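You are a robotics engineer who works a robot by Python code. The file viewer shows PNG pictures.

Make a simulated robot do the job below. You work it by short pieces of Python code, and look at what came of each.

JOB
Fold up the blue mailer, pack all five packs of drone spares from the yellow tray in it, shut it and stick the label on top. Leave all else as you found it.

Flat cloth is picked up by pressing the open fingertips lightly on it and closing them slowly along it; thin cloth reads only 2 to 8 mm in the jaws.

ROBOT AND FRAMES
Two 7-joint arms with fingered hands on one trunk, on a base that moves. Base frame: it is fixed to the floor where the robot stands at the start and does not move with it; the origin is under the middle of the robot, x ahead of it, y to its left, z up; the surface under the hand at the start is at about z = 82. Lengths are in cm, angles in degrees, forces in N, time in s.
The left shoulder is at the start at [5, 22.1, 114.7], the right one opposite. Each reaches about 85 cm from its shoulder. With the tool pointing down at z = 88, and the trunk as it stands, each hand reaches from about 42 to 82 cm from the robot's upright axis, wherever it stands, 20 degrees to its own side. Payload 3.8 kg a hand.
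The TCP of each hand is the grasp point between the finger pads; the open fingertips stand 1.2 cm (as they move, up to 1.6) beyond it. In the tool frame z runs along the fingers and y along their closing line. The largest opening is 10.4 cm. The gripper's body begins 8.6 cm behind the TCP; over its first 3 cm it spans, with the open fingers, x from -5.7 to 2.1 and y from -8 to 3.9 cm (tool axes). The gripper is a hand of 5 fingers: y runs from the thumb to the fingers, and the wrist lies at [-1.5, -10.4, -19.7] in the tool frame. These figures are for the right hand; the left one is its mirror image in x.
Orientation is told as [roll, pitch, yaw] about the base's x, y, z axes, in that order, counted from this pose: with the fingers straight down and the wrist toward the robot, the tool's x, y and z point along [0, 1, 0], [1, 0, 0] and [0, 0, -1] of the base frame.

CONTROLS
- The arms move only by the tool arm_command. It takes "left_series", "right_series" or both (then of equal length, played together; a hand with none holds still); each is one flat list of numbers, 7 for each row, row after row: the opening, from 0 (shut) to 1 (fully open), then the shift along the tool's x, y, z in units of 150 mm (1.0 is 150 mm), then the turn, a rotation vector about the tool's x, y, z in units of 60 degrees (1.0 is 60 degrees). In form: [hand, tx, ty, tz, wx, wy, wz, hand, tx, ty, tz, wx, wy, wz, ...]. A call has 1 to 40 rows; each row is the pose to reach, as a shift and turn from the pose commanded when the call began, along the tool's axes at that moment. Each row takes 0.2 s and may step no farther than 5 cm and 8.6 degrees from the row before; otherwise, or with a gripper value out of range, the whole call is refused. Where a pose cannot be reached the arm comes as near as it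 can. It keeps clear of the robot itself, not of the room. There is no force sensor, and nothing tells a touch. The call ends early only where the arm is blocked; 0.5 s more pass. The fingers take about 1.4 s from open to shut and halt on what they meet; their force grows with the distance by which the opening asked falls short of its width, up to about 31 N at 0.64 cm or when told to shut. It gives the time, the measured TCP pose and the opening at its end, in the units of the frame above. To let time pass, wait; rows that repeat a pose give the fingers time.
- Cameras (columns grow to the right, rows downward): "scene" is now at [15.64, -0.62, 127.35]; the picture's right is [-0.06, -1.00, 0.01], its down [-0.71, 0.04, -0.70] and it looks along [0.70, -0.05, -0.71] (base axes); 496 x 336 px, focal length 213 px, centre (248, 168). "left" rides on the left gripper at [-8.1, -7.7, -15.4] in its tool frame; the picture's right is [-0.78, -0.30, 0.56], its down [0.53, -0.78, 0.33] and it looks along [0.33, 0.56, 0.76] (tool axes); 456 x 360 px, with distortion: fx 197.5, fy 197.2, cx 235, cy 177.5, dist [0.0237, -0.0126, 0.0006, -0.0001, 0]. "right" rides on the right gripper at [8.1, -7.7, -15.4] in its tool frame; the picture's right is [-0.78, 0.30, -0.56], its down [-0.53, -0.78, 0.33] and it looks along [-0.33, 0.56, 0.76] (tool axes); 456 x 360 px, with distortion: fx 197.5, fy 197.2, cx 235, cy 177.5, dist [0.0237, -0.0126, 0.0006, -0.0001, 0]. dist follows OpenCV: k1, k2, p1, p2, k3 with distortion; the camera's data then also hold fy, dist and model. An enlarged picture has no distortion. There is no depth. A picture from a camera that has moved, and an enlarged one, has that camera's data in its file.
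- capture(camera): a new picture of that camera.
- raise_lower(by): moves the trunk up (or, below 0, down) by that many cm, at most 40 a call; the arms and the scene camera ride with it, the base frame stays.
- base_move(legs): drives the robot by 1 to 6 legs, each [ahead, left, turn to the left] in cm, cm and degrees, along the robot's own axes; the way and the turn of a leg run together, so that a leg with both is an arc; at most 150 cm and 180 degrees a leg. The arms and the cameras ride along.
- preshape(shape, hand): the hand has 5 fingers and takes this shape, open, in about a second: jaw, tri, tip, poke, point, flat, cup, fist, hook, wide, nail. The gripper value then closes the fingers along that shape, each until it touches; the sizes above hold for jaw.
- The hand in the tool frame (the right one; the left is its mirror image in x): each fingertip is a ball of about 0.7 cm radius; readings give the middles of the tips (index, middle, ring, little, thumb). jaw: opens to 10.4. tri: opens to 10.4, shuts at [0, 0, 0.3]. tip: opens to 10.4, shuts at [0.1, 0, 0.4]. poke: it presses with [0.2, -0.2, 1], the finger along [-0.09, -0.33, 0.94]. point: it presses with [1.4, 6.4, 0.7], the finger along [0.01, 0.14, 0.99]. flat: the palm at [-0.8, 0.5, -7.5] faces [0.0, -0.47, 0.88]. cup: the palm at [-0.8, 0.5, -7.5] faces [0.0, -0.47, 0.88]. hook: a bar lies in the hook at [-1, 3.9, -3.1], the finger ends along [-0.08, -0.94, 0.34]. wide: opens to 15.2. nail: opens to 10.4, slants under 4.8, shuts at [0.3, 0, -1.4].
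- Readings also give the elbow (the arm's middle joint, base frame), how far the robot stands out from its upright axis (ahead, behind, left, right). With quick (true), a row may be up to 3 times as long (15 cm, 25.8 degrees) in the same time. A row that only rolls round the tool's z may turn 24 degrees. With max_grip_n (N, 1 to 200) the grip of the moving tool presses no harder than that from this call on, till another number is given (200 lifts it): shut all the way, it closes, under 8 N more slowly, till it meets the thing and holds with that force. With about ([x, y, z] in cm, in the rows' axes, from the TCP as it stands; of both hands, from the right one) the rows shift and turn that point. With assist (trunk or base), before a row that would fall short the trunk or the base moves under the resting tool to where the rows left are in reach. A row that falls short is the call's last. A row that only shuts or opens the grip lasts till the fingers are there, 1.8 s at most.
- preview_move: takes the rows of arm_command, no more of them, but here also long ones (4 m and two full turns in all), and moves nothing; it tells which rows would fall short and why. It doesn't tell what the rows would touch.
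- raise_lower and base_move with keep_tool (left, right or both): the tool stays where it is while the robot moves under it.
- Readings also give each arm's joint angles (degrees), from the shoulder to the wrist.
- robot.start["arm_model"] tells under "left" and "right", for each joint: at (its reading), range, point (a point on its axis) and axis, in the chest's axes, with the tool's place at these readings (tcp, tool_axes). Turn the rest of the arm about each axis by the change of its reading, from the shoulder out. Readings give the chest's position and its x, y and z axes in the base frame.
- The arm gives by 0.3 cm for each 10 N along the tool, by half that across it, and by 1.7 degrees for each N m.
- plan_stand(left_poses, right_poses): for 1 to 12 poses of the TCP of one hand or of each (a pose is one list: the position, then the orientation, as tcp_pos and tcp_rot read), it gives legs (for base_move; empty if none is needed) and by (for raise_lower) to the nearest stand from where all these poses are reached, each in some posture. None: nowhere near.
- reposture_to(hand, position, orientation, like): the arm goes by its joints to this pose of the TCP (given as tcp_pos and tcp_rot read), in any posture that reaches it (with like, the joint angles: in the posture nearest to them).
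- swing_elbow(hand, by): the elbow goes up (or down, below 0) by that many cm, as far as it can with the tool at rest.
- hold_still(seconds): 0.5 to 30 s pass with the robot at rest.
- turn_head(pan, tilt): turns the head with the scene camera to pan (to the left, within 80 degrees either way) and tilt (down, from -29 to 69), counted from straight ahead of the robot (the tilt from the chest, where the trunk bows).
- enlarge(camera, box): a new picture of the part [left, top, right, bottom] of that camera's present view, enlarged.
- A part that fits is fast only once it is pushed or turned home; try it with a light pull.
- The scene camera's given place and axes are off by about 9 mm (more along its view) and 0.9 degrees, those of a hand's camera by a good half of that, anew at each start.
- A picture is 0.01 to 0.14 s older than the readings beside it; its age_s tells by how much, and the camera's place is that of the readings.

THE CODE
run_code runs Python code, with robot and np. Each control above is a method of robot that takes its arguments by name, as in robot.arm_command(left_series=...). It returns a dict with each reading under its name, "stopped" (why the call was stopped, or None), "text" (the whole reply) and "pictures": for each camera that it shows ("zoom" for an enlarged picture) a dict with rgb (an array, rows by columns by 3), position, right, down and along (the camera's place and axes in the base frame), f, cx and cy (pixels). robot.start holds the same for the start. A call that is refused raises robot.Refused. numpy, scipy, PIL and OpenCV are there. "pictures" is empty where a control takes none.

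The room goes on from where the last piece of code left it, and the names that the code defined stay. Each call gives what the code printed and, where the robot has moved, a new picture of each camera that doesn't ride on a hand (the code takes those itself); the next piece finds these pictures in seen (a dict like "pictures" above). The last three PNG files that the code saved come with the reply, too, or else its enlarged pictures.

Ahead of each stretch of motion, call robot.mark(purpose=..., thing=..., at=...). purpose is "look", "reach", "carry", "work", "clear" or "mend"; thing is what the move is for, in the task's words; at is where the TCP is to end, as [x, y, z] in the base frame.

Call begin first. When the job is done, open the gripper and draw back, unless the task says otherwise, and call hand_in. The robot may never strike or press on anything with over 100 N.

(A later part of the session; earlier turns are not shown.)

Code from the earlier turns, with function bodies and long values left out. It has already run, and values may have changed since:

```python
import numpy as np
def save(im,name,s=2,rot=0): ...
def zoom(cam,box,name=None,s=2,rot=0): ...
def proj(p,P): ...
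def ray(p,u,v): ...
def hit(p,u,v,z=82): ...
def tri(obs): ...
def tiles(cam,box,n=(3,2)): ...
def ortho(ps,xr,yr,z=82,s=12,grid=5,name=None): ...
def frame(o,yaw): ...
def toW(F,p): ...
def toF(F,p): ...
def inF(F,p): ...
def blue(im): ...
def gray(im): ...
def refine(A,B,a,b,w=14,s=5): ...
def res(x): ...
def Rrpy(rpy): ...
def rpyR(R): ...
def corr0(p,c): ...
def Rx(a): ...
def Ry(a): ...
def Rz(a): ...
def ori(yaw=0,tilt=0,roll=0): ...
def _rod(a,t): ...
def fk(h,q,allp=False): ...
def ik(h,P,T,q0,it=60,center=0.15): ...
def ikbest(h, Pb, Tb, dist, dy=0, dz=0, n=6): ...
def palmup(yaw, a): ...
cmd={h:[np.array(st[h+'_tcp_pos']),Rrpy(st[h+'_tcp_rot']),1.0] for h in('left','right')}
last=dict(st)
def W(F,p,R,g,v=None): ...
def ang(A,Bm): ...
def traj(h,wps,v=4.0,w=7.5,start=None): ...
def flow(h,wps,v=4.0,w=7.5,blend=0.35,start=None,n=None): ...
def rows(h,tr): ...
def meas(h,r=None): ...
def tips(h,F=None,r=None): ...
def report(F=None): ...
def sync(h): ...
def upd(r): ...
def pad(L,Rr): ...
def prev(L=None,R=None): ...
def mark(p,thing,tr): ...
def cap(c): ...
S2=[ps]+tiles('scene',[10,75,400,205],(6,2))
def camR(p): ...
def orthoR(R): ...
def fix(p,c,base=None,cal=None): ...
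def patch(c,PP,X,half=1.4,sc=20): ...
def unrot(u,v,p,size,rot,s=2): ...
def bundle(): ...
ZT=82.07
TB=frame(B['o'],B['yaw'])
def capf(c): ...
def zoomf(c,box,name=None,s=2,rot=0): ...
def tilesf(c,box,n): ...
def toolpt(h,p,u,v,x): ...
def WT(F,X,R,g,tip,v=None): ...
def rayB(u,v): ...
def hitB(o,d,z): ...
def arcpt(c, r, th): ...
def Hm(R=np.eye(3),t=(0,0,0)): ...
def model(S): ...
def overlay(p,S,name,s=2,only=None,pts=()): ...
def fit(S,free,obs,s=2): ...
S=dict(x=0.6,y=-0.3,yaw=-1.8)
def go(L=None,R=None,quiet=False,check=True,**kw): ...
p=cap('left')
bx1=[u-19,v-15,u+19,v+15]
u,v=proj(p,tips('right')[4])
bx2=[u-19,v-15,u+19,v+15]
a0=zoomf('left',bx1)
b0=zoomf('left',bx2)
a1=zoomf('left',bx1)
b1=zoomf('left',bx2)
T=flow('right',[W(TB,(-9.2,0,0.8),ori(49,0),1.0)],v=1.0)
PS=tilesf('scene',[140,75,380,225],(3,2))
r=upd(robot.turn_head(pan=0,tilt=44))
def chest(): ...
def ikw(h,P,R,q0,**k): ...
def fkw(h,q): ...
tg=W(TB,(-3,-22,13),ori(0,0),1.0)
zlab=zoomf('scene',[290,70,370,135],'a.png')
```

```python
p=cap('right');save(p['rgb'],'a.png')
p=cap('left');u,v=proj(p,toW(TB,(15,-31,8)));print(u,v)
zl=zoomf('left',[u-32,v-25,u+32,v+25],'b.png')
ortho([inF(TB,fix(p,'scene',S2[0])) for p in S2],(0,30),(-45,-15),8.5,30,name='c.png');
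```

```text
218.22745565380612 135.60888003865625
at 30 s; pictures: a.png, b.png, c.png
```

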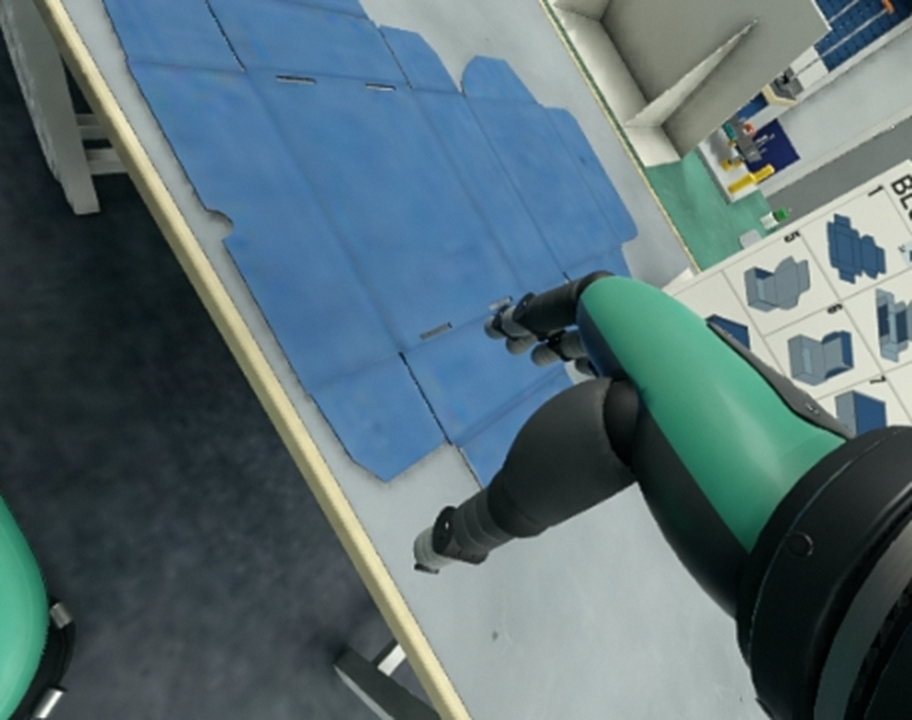

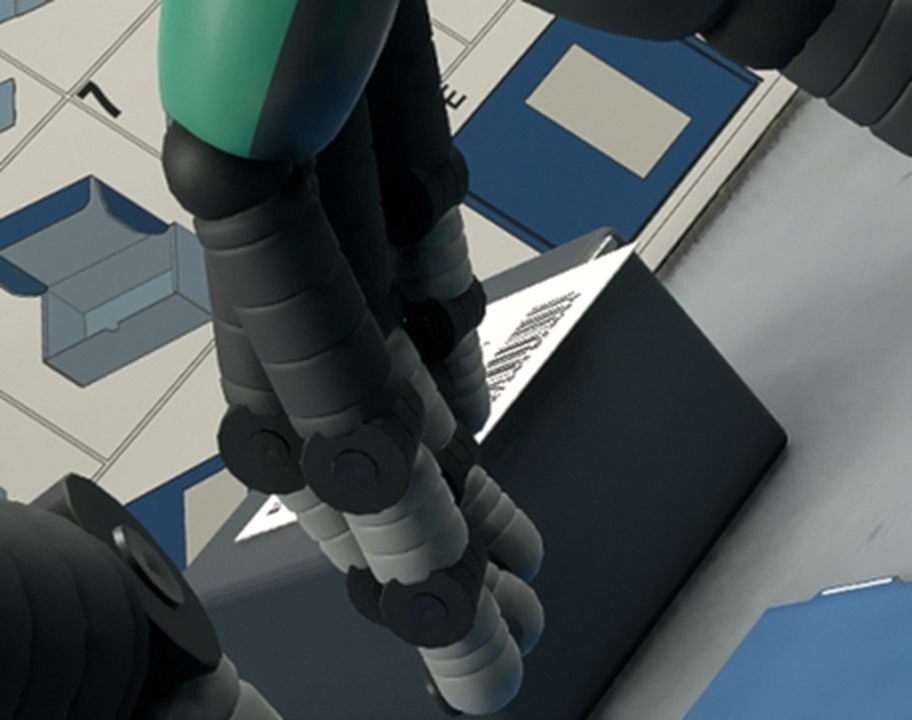

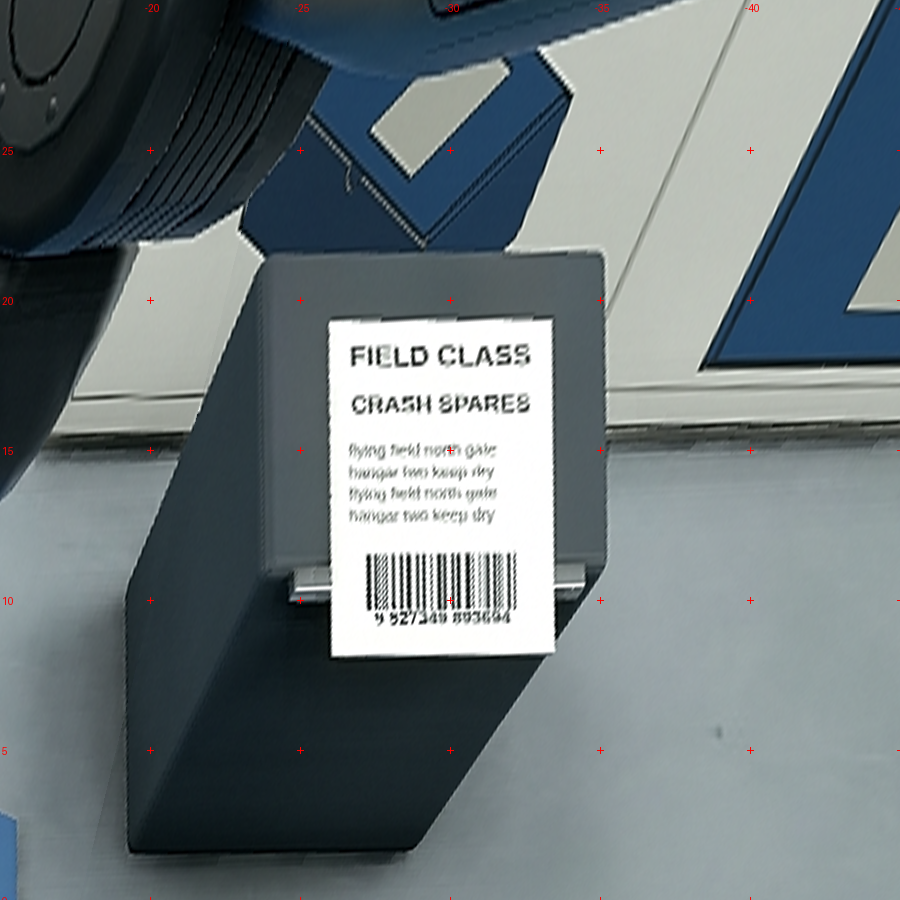

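```python
for n,a,b in[('nearR',(641,653),(637,246)),('farL',(349,472),(234,542))]:
    X,e=tri([(zlab,a[0]/2,a[1]/2),(zl,b[0]/2,b[1]/2)]); print(n,toF(TB,X).round(2),np.round(e,2))
zz=X[2]
for u,v in[(423,657),(641,653),(349,472),(547,470)]: print(toF(TB,hit(zlab,u/2,v/2,zz)).round(2))
PS=tilesf('scene',[140,95,360,215],(3,2))
ortho([inF(TB,p) for p in PS],(-22,44),(-36,36),0.26,14,name='a.png');
```

```text
nearR [ 10.12 -34.61   7.36] [0.15 0.15]
farL [ 21.38 -26.81   7.41] [0.07 0.07]
[  9.76 -26.9    7.41]
[  9.92 -34.66   7.41]
[ 21.33 -26.86   7.41]
[ 21.4  -34.6    7.41]
at 30 s; pictures: a.png
```

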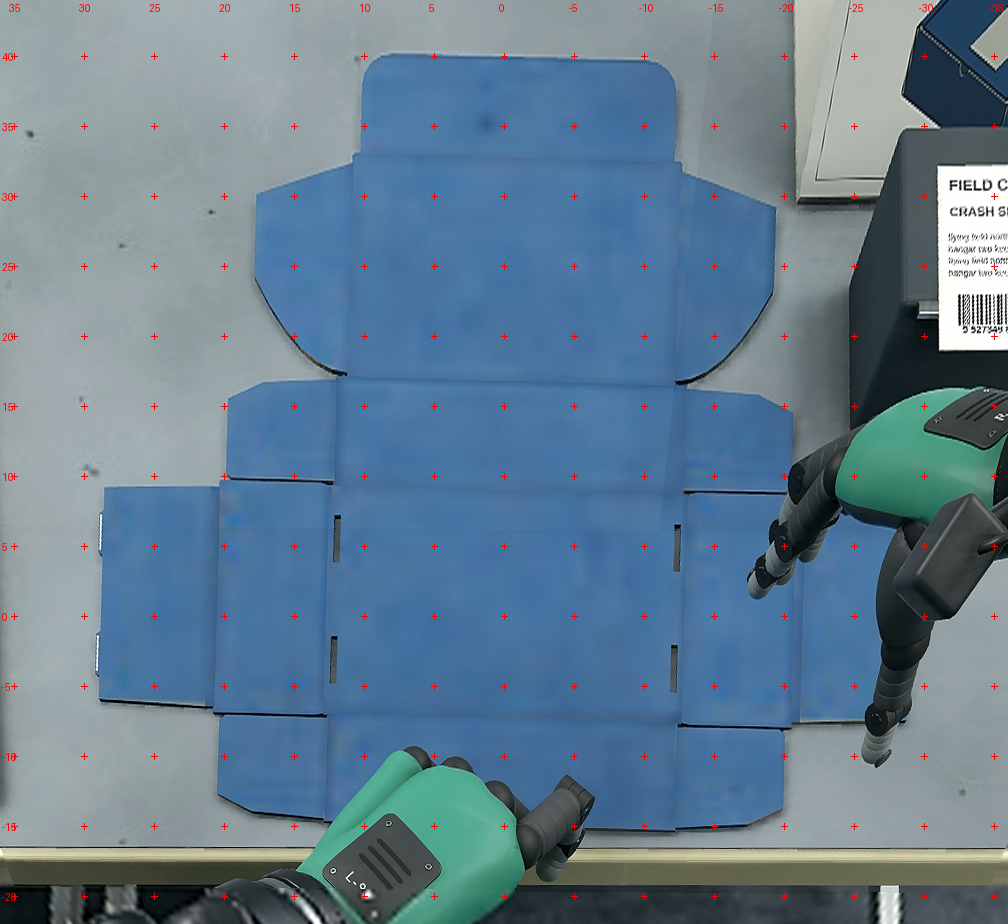

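```python
def repost(h,wp,like):
    r=upd(robot.reposture_to(hand=h,position=[float(x) for x in wp[0]],orientation=[float(x) for x in rpyR(wp[1])],like=[float(x) for x in like]))
    cmd[h][0],cmd[h][1]=np.array(wp[0]),wp[1]; print(r['stopped'],[l for l in r['text'].split('\n') if not l.startswith(('t:','left_','right_','trunk','robot x','stands','chest','head'))]); report(TB)
tg=W(TB,(-6,-22,10),ori(-3,-2),1.0)
q,e,m,_=ikw('right',tg[0],tg[1],[50,45,-50,90,40,-65,38]);print(q,e)
robot.mark(purpose='reach',thing='blue mailer: rear edges of the side panels',at=[float(x) for x in tg[0]])
try: repost('right',tg,q)
except robot.Refused as ex: print('refused',ex)
```

```text
[ 53.71619844  47.69473537 -60.19258034  94.80992508  39.62495436
 -66.1494373   48.23148757] 3.844808414988431e-14
None []
left tcp [-29.03  -0.54  13.52] off [-0.01 -0.01  0.01] 0.0deg w 4.44 q [8, 48, -46, 139, 13, -39, 25]
right tcp [ -6.08 -22.05   9.94] off [-0.08 -0.05 -0.06] 0.2deg w 9.83 q [51, 47, -57, 95, 38, -67, 47]
at 34 s; pictures: scene
```

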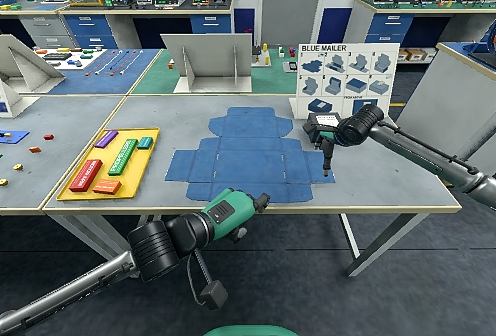

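```python
RR=ori(-3,-2);RL=ori(0,-3)
TRr=flow('right',[W(TB,(-2,-21.9,2.8),RR,1.0),W(TB,(3.3,-21.9,2.4),RR,1.0)],v=2.5,blend=0.2)
TLl=flow('left',[W(TB,(-8,17,9),ori(-12,6),0.9),W(TB,(4.65,23.3,2.3),RL,1.0)],v=4)
TRr=flow('right',[W(TB,(-2,-21.9,2.8),RR,1.0),W(TB,(3.3,-21.9,2.4),RR,1.0)],v=2.5,blend=0.2,n=len(TLl))
mark('reach','blue mailer: rear edges of the side panels',TRr); go(TLl,TRr)
print(tips('left',TB).round(2)[[0,4]],tips('right',TB).round(2))
def zat(c,X,half,name=None,s=2):
    p=capf(c);u,v=proj(p,X);H,Wd=p['rgb'].shape[:2];hv=half*H/Wd
    u=np.clip(u,half,Wd-half);v=np.clip(v,hv,H-hv); return zoomf(c,[u-half,v-hv,u+half,v+hv],name,s)
zA={h:zat(h,tips(h)[0],38,n) for h,n in(('left','a.png'),('right','b.png'))}
zc=zat('scene',toW(TB,(8,-24,3)),42,'c.png')
```

```text
left tcp [ 4.82 23.3   2.24] off [ 0.17  0.   -0.06] 0.2deg w 9.81 q [53, 19, -39, 46, 32, -53, 15]
right tcp [  3.36 -21.84   2.44] off [0.06 0.06 0.04] 0.2deg w 9.83 q [57, 26, -59, 55, 38, -52, 33]
[[10.18 23.27  1.54]
 [-1.19 23.33  2.35]] [[  9.13 -21.47   1.89]
 [  9.17 -23.23   1.84]
 [  9.15 -24.91   2.09]
 [  8.88 -26.43   4.1 ]
 [ -2.64 -21.57   2.46]]
at 38 s; pictures: scene, a.png, b.png, c.png
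```

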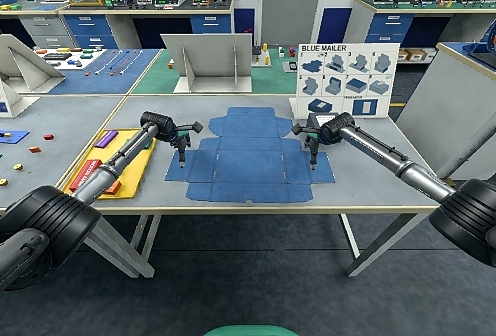

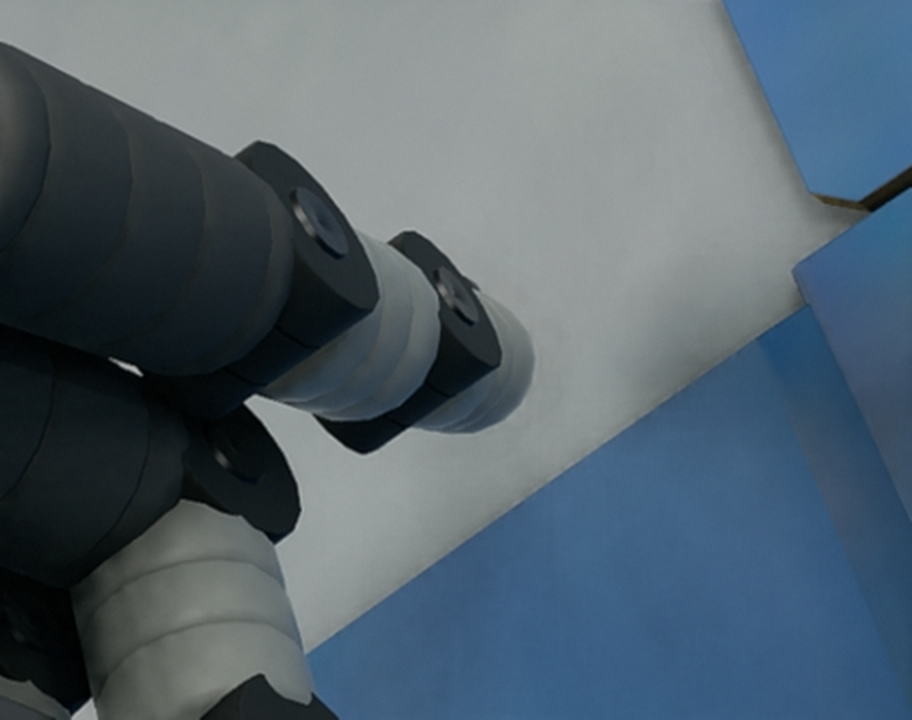

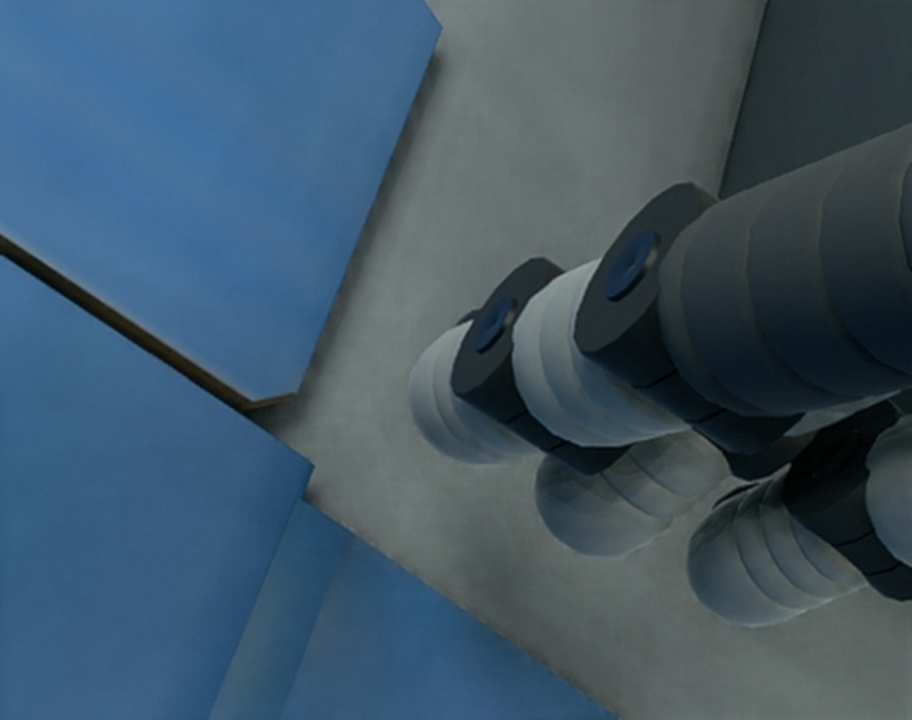

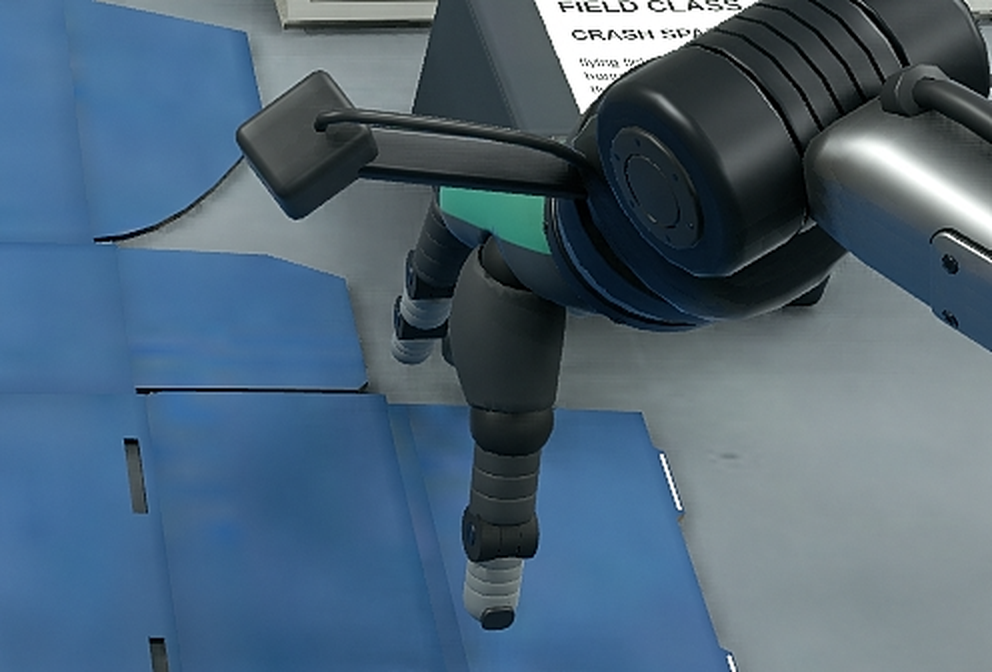

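```python
m=model(S)
print(m['sL'][0].round(2),m['sR'][0].round(2))
print(toF(TB,hit(zA['left'],793/2,271/2,ZT+.26)).round(2),toF(TB,hit(zA['right'],314/2,466/2,ZT+.26)).round(2),toF(TB,hit(zc,385/2,395/2,ZT+.26)).round(2))
for h,uv in(('left',(468,366)),('right',(476,397))):
    d=ray(zA[h],uv[0]/2,uv[1]/2); X=tips(h)[0]; o=zA[h]['position']; print(h,((o+d*((X-o)@d)-X)@TB['R']).round(2))
X,e=tri([(zA['right'],476/2,397/2),(zc,412/2,342/2)]);print(toF(TB,X).round(2),e)
X,e=tri([(zA['right'],314/2,466/2),(zc,385/2,395/2)]);print(toF(TB,X).round(2),e)
zd=zat('scene',toW(TB,(8,24,3)),42,'c.png')
```

```text
[[ 9.56 12.38  0.26]
 [-6.93 12.85  0.26]
 [-6.7  20.75  0.26]
 [ 9.79 20.27  0.26]] [[ -7.66 -12.58   0.26]
 [  8.83 -13.05   0.26]
 [  8.6  -20.95   0.26]
 [ -7.89 -20.47   0.26]]
[ 9.81 20.31  0.26] [  8.43 -21.1    0.26] [  8.56 -20.97   0.26]
left [ 0.01 -0.05 -0.02]
right [-0.16 -0.27  0.01]
[  8.23 -21.28   2.83] [0.009361027943124028, 0.009361027943114646]
[  8.09 -20.85   0.72] [0.0513993989170431, 0.051399398917020014]
at 38 s; pictures: c.png
```

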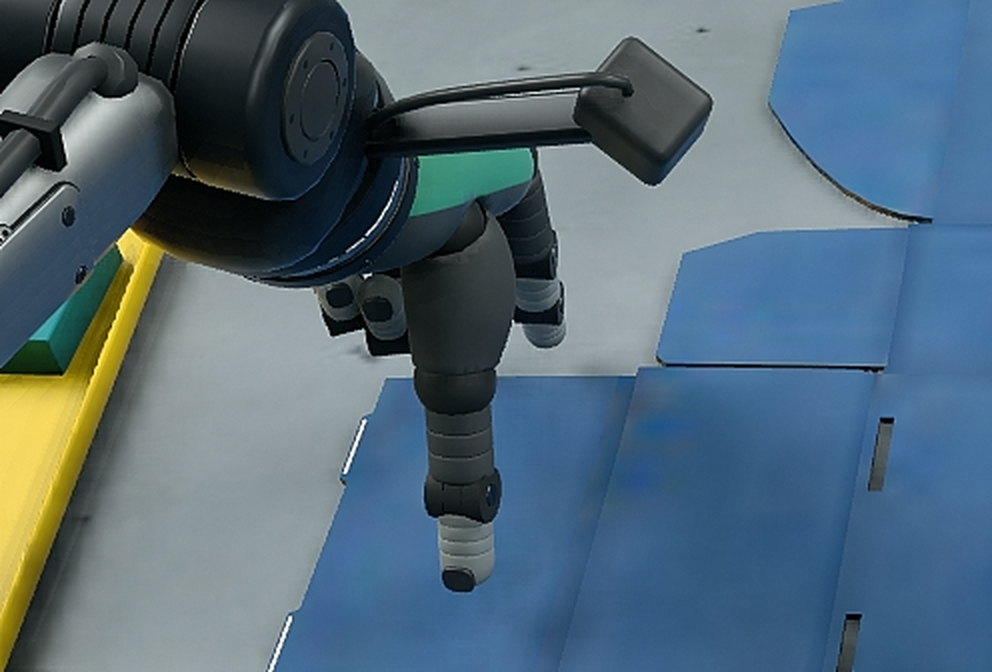

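```python
def shift(h,d,F=None,R=None,g=None,v=None,base=None):
    b=base or cmd[h]; return (b[0]+(F or TB)['R']@np.array(d,float),b[1] if R is None else (F or TB)['R']@R,b[2] if g is None else g,v)
TLl=traj('left',[shift('left',(0.1,0,-0.9),v=0.46)]);TRr=traj('right',[shift('right',(0,0,-1.12),v=0.57)])
TLl+=flow('left',[shift('left',(-4.4,0,0),base=TLl[-1])],v=1.2,start=TLl[-1],n=6);TRr+=flow('right',[shift('right',(-4.0,0,0),base=TRr[-1])],v=1.2,start=TRr[-1],n=6)
mark('work','blue mailer: pull it out over the table edge',TRr); go(TLl,TRr)
PS=tilesf('scene',[140,95,360,225],(3,2))
ortho([inF(TB,p) for p in PS],(-26,44),(-36,36),0.26,12,name='a.png');
```

```text
left tcp [ 0.19 23.26  1.48] off [-0.16 -0.04  0.08] 0.2deg w 9.15 q [44, 27, -40, 65, 31, -57, 22]
right tcp [ -0.66 -22.     1.56] off [ 0.04 -0.1   0.28] 0.6deg w 9.84 q [52, 34, -60, 70, 35, -53, 41]
at 42 s; pictures: scene, a.png
```

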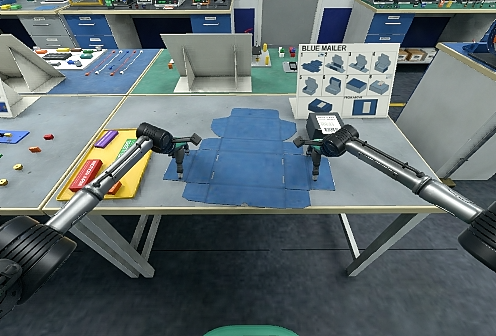

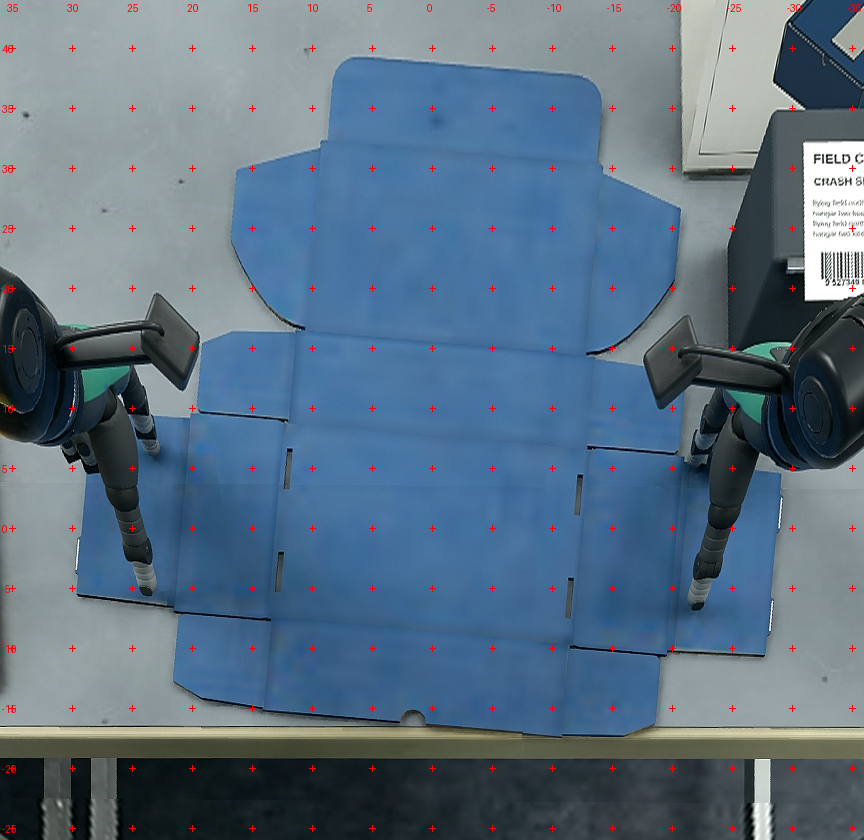

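```python
print(last['left_fingertips'],cmd['left'][2],cmd['right'][2]);print(tips('left',TB).round(2)[[0,4]],tips('right',TB).round(2))
za=zat('left',tips('left')[0],38,'a.png');zb=zat('right',tips('right')[0],38,'b.png');zc=zat('scene',tips('left')[0],20,'c.png')
```

```text
[[0.01, 5.82, 0.15], [0.88, -0.33, -4.72], [2.53, -0.75, -5.44], [3.57, -0.83, -6.14], [0.02, -6.01, 0.19]] 0.9999999999999997 1.0
[[ 6.   23.26  1.04]
 [-5.82 23.29  1.59]] [[  5.22 -21.74   1.15]
 [  5.15 -23.41   1.02]
 [  5.13 -25.09   1.27]
 [  4.83 -26.6    3.29]
 [ -6.69 -21.61   1.59]]
at 46 s; pictures: a.png, b.png, c.png
```

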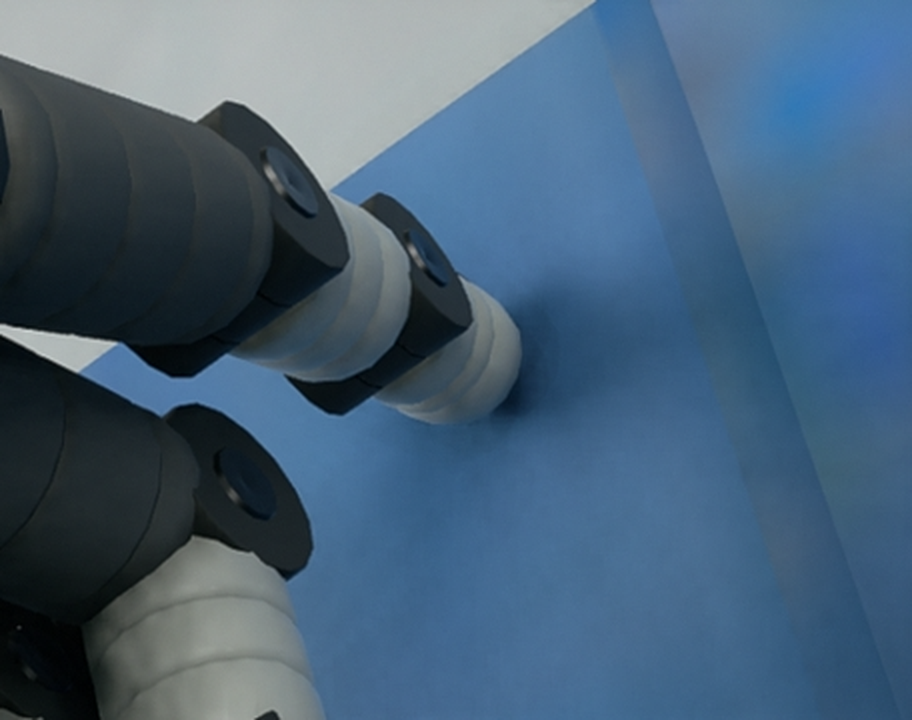

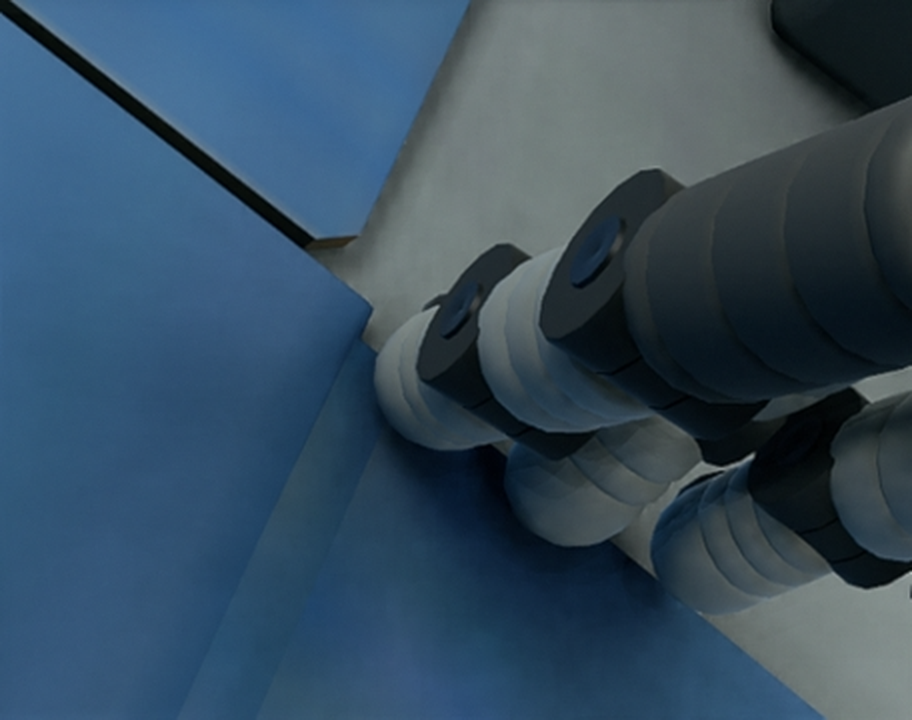

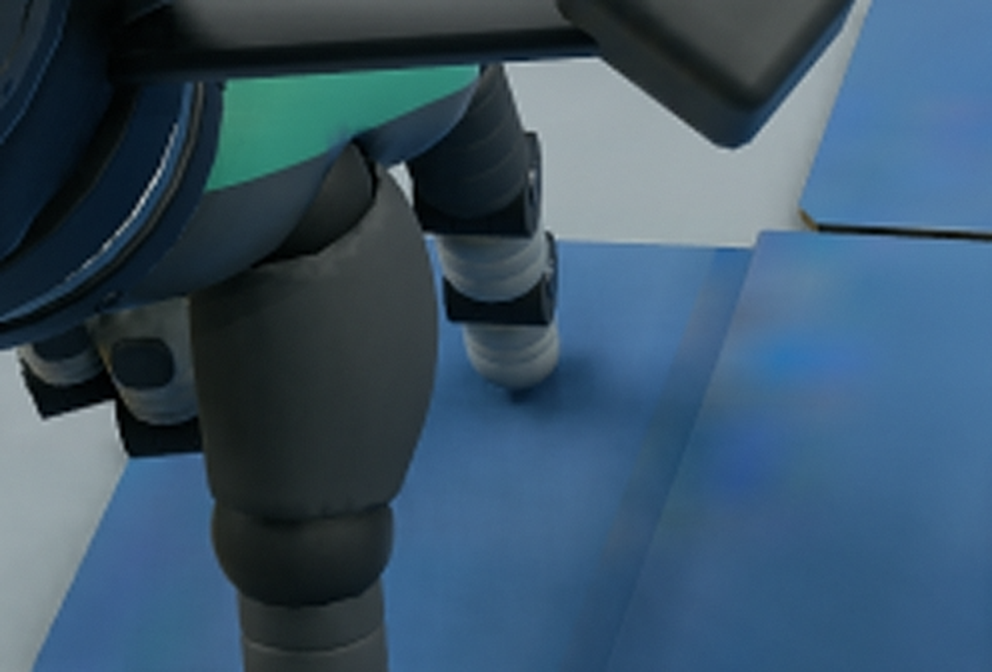

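```python
za=zat('scene',toW(TB,(-16,-13,0)),42,'a.png');zb=zat('right',toW(TB,(-16,-13,0)),60,'b.png');save(cap('right')['rgb'],'c.png')
```

```text
at 49 s; pictures: a.png, b.png, c.png
```

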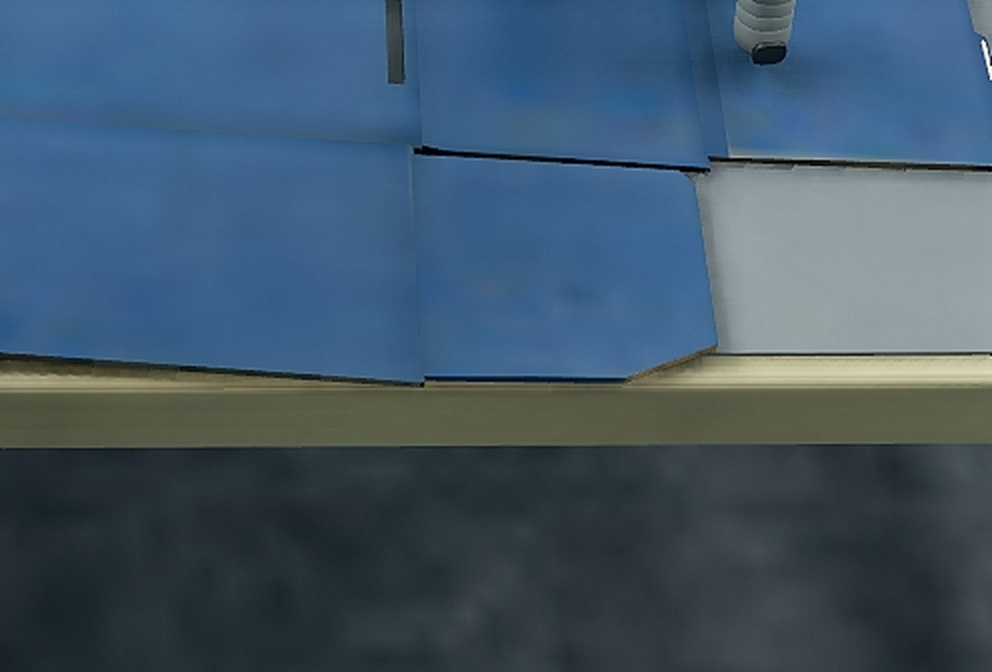

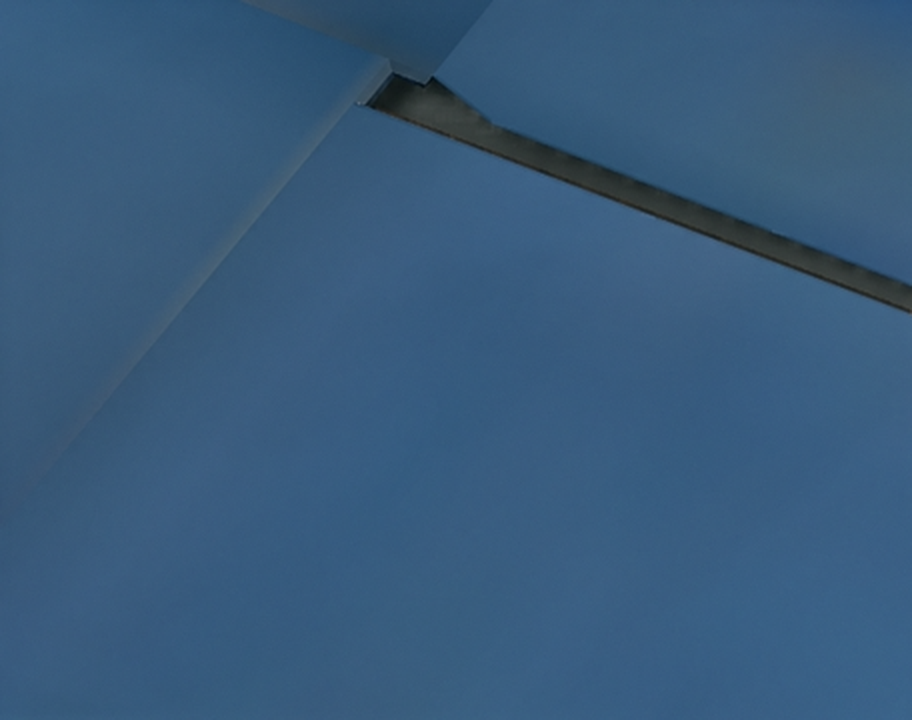

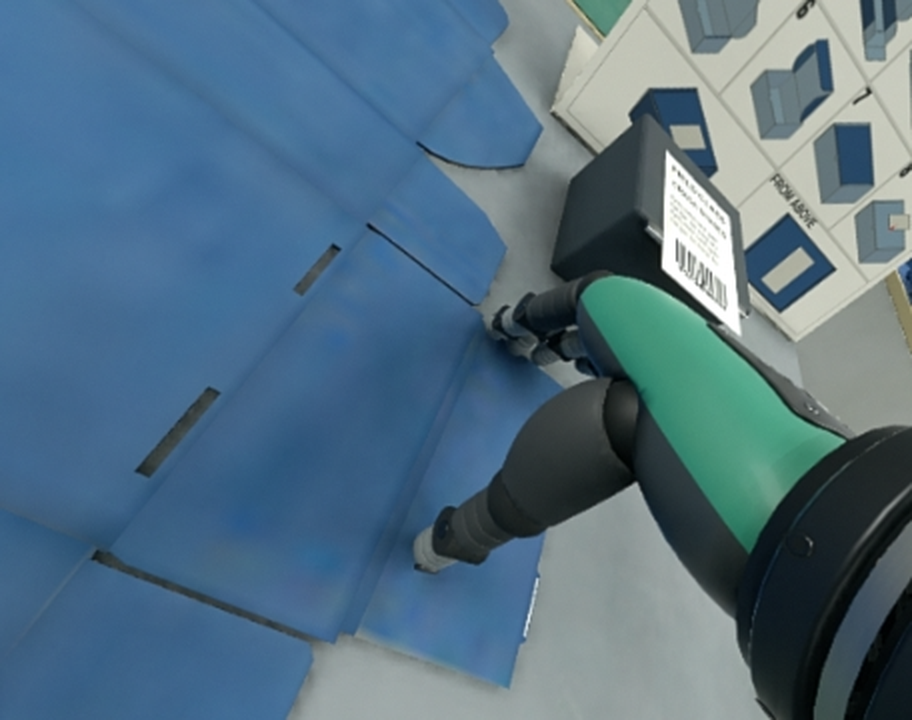

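```python
RL=ori(0,-3);RR=ori(-3,-2)
TLl=traj('left',[W(TB,(1.5,23.3,1.9),RL,1.0,1.5),W(TB,(4.5,23.3,1.8),RL,1.0,1.6),W(TB,(4.6,23.3,0.95),RL,1.0,0.45)])
TRr=traj('right',[W(TB,(-0.6,-22.1,1.9),RR,1.0,1.5),W(TB,(0.6,-22.1,1.9),RR,1.0,0.7),W(TB,(0.6,-22.1,1.08),RR,1.0,0.45)])
print(len(TLl),len(TRr))
mark('mend','blue mailer: rear edges of the side panels',TRr); go(TLl,TRr)
TLl=flow('left',[W(TB,(-3.5,23.3,0.95),RL,1.0)],v=1.3,n=9);TRr=flow('right',[W(TB,(-4.3,-22.1,1.08),ori(-2,-2),1.0)],v=1.3,n=9)
mark('work','blue mailer: pull it out over the table edge',TRr); go(TLl,TRr)
print(tips('left',TB).round(2)[[0,4]],tips('right',TB).round(2))
PS=tilesf('scene',[140,95,360,235],(3,2))
ortho([inF(TB,p) for p in PS],(-30,40),(-36,36),0.26,12,name='a.png');zb=zat('right',tips('right')[0],38,'b.png');za=zat('left',tips('left')[0],38,'c.png')
```

```text
5 5
left tcp [ 4.65 23.28  1.02] off [ 0.05 -0.02  0.07] 0.3deg w 9.15 q [53, 18, -40, 44, 33, -51, 15]
right tcp [  0.68 -21.93   1.2 ] off [0.08 0.17 0.12] 0.3deg w 9.84 q [53, 32, -60, 65, 36, -52, 38]
left tcp [-3.29 23.06  1.22] off [ 0.21 -0.24  0.27] 0.4deg w 9.65 q [37, 32, -38, 77, 28, -59, 27]
right tcp [ -4.12 -22.11   1.2 ] off [ 0.18 -0.01  0.12] 0.5deg w 9.85 q [48, 41, -61, 81, 34, -54, 46]
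[[ 1.96 23.08  0.62]
 [-9.3  23.1   1.3 ]] [[  1.76 -21.73   0.79]
 [  1.73 -23.4    0.66]
 [  1.74 -25.08   0.92]
 [  1.48 -26.59   2.93]
 [-10.13 -21.89   1.12]]
at 57 s; pictures: scene, a.png, b.png, c.png
```

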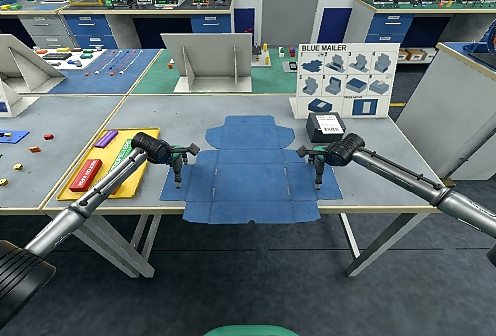

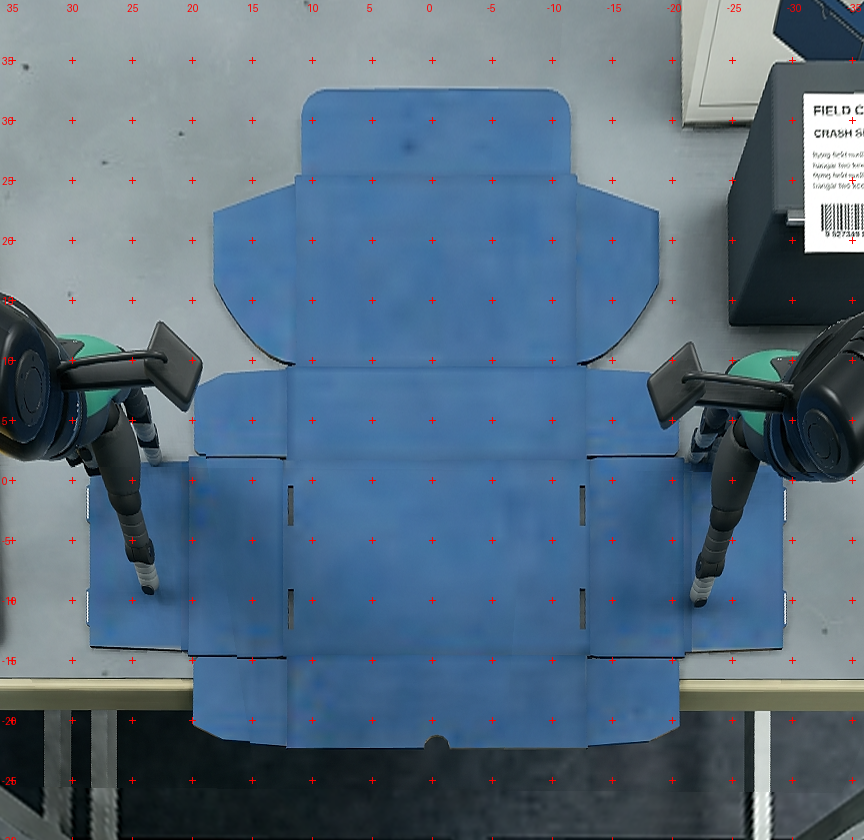

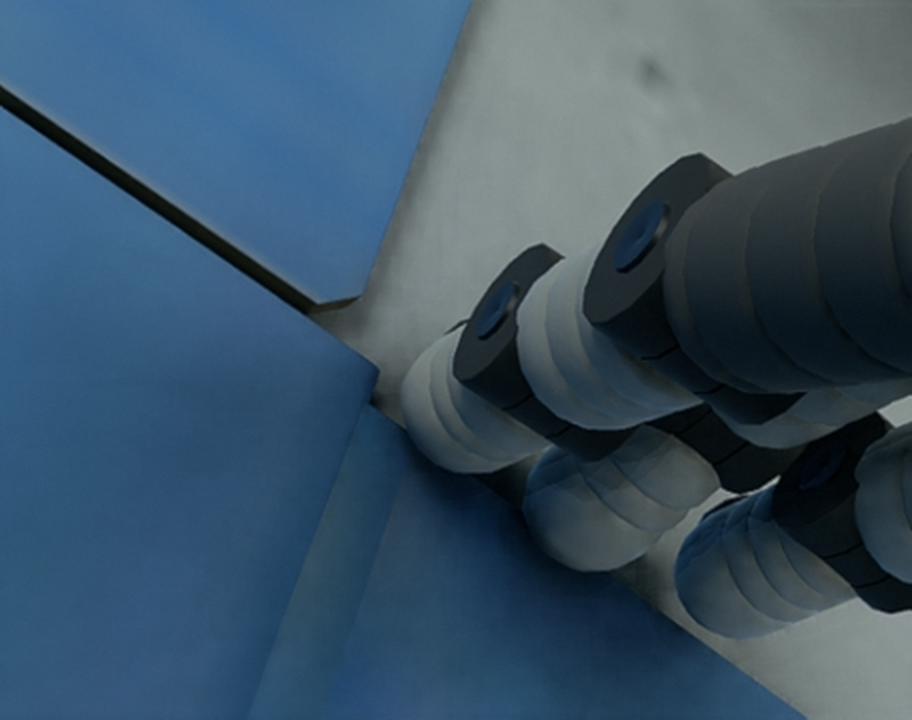

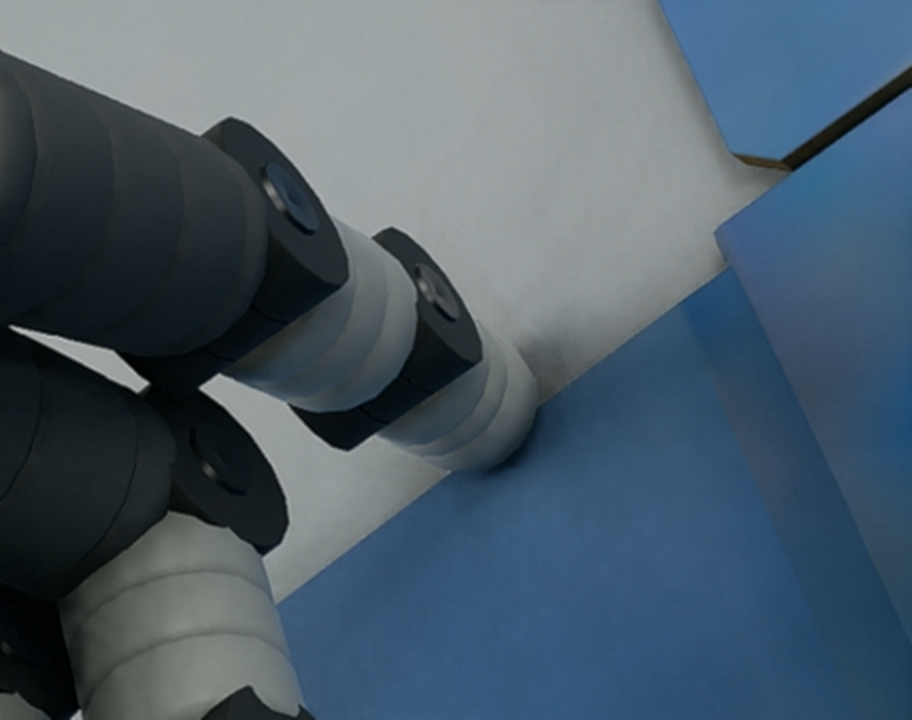

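```python
TLl=flow('left',[W(TB,(-10.65,23.3,0.95),RL,1.0)],v=1.3,n=8);TRr=flow('right',[W(TB,(-11.45,-22.1,1.02),ori(-2,-2),1.0)],v=1.3,n=8)
mark('work','blue mailer: pull it out over the table edge',TRr); go(TLl,TRr)
print(tips('left',TB).round(2)[[0,4]],tips('right',TB).round(2))
PS=tilesf('scene',[130,105,370,265],(3,2))
ortho([inF(TB,p) for p in PS],(-36,34),(-36,36),0.22,12,name='a.png');
```

```text
left tcp [-10.62  23.12   1.14] off [ 0.03 -0.18  0.19] 0.4deg w 9.16 q [25, 42, -37, 96, 27, -62, 36]
right tcp [-11.32 -22.16   1.3 ] off [ 0.13 -0.06  0.28] 1.0deg w 9.59 q [40, 51, -60, 100, 28, -58, 55]
[[ -5.52  23.09   0.44]
 [-16.64  23.15   1.22]] [[ -5.52 -21.77   0.99]
 [ -5.47 -23.44   0.82]
 [ -5.46 -25.12   1.08]
 [ -5.74 -26.63   3.1 ]
 [-17.33 -21.94   1.16]]
at 60 s; pictures: scene, a.png
```

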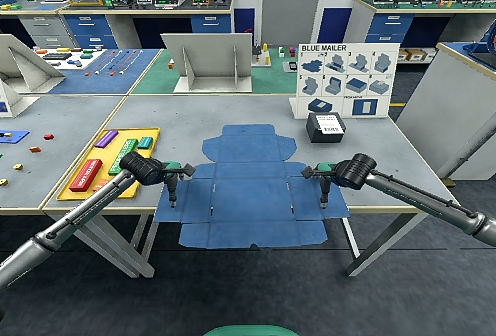

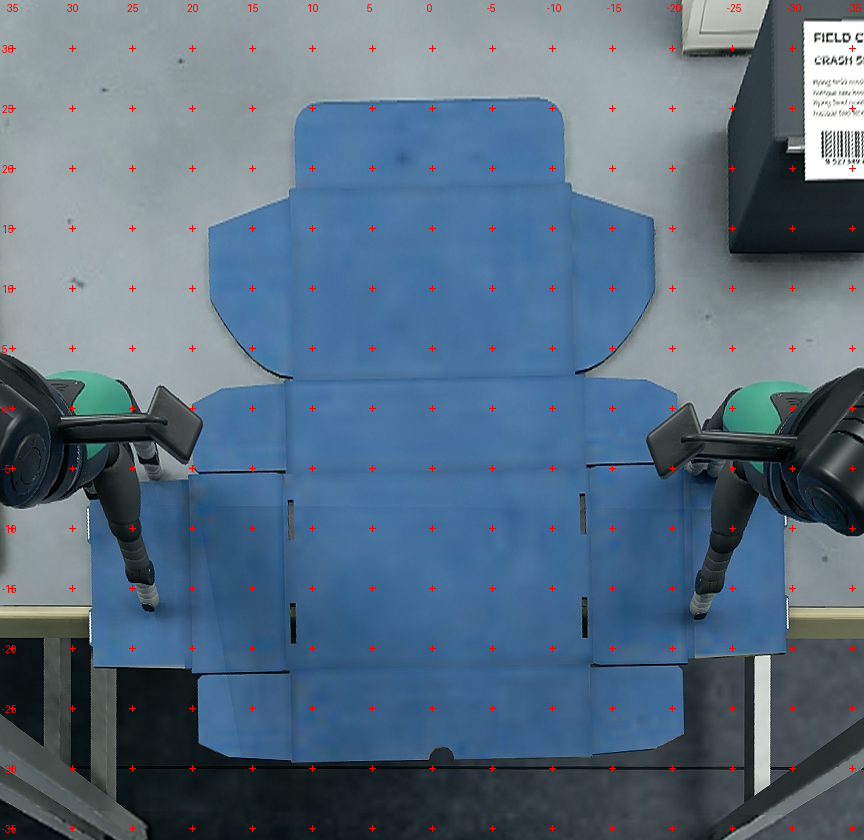

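```python
TH=0.2
S=dict(x=-13.35,y=-0.5,yaw=1.15)
def BX(): return frame(toW(TB,(S['x'],S['y'],0)),TB['yaw']+S['yaw'])
B=BX()
THN=np.array([-0.05,-2.97,-1.45])
def wallpt(hx,sx,r,th,off,y):
    t=np.radians(th); return np.array([hx+sx*(r*np.cos(t)+off*np.sin(t)),y,0.1+r*np.sin(t)-off*np.cos(t)])
Rf=ori(-25,33)
L1=flow('left',[W(TB,(-14,22,5),ori(-3,3),0.8),W(B,(-14,12,5),ori(-18,24),0.45),WT(B,(-19,7,1.5),Rf,0.42,THN),WT(B,(-18.3,7,-1.5),Rf,0.42,THN)],v=4,blend=0.2)
R1=flow('right',[W(TB,(-11,-21,4),ori(5,0),0.9),W(B,(3.5,-6,4.5),ori(55,0),0.35),W(B,(3.5,-4,2.2),ori(60,0),0.3)],v=4,blend=0.2)
R1+=traj('right',[W(B,(3.5,-4,1.1),ori(60,0),0.3,0.55)],start=R1[-1])
L2=traj('left',[WT(B,wallpt(-8.2,-1,6.8,-6,0.85,6),Rf,0.42,THN,2)]+[WT(B,wallpt(-8.2,-1,6.8,th,0.85,6),Rf,0.42,THN) for th in range(5,116,10)],start=L1[-1])
prev(L1,R1);prev(L1+L2,R1)
```

```text
PREVIEW 12 rows: every row is in reach
left fingertips at the last pose, as now bent (base frame): [[36.5, -10.8, 83.5], [31.6, -5.2, 84.8], [32.1, -3.5, 85.3], [32.5, -2.4, 85.8], [29.5, -4.5, 77.6]]
right fingertips at the last pose, as now bent (base frame): [[52.2, -17.8, 83.0], [53.5, -18.9, 82.8], [54.7, -20.1, 83.1], [55.6, -21.4, 85.1], [44.2, -26.4, 83.0]]
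PREVIEW 24 rows: every row is in reach
left fingertips at the last pose, as now bent (base frame): [[47.9, -15.2, 91.6], [43.0, -9.5, 92.9], [43.6, -7.9, 93.4], [43.9, -6.7, 94.0], [40.9, -8.9, 85.8]]
right fingertips at the last pose, as now bent (base frame): [[52.2, -17.8, 83.0], [53.5, -18.9, 82.8], [54.7, -20.1, 83.1], [55.6, -21.4, 85.1], [44.2, -26.4, 83.0]]
at 62 s; pictures: scene
```

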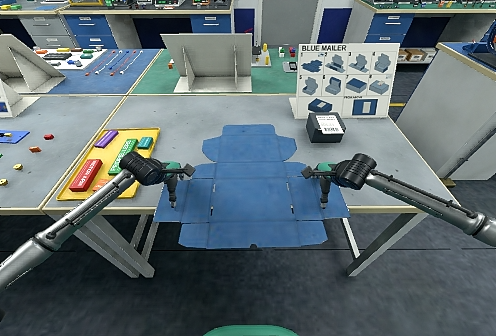

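```python
L1=flow('left',[shift('left',(0.3,0,2.5)),W(TB,(-14,22,5.5),ori(-3,3),0.75),W(B,(-14,12,5.5),ori(-18,24),0.42),WT(B,(-18.5,7,2),Rf,0.42,THN),WT(B,(-18.0,7,-1.5),Rf,0.42,THN)],v=4,blend=0.15)
mark('reach','blue mailer: base and front wall',L1); go(L1,R1)
print(tips('left',B).round(2)[[0,4]],tips('right',B).round(2))
save(cap('left')['rgb'],'a.png');overlay(capf('right'),S,'b.png')
```

```text
left tcp [-28.43   4.91  -1.01] off [0.03 0.05 0.09] 0.4deg w 4.31 q [-20, 34, -38, 118, -55, -24, 71]
right tcp [-9.62 -4.34  1.36] off [0.15 0.08 0.26] 0.2deg w 2.92 q [55, 30, -70, 76, 74, -47, -25]
[[-13.56   5.01   1.62]
 [-18.06   7.05  -1.35]] [[ 4.19 -1.73  0.98]
 [ 5.77 -2.54  0.99]
 [ 7.17 -3.15  1.37]
 [ 8.51 -3.88  2.56]
 [ 2.62 -5.77  1.03]]
at 66 s; pictures: scene, a.png, b.png
```

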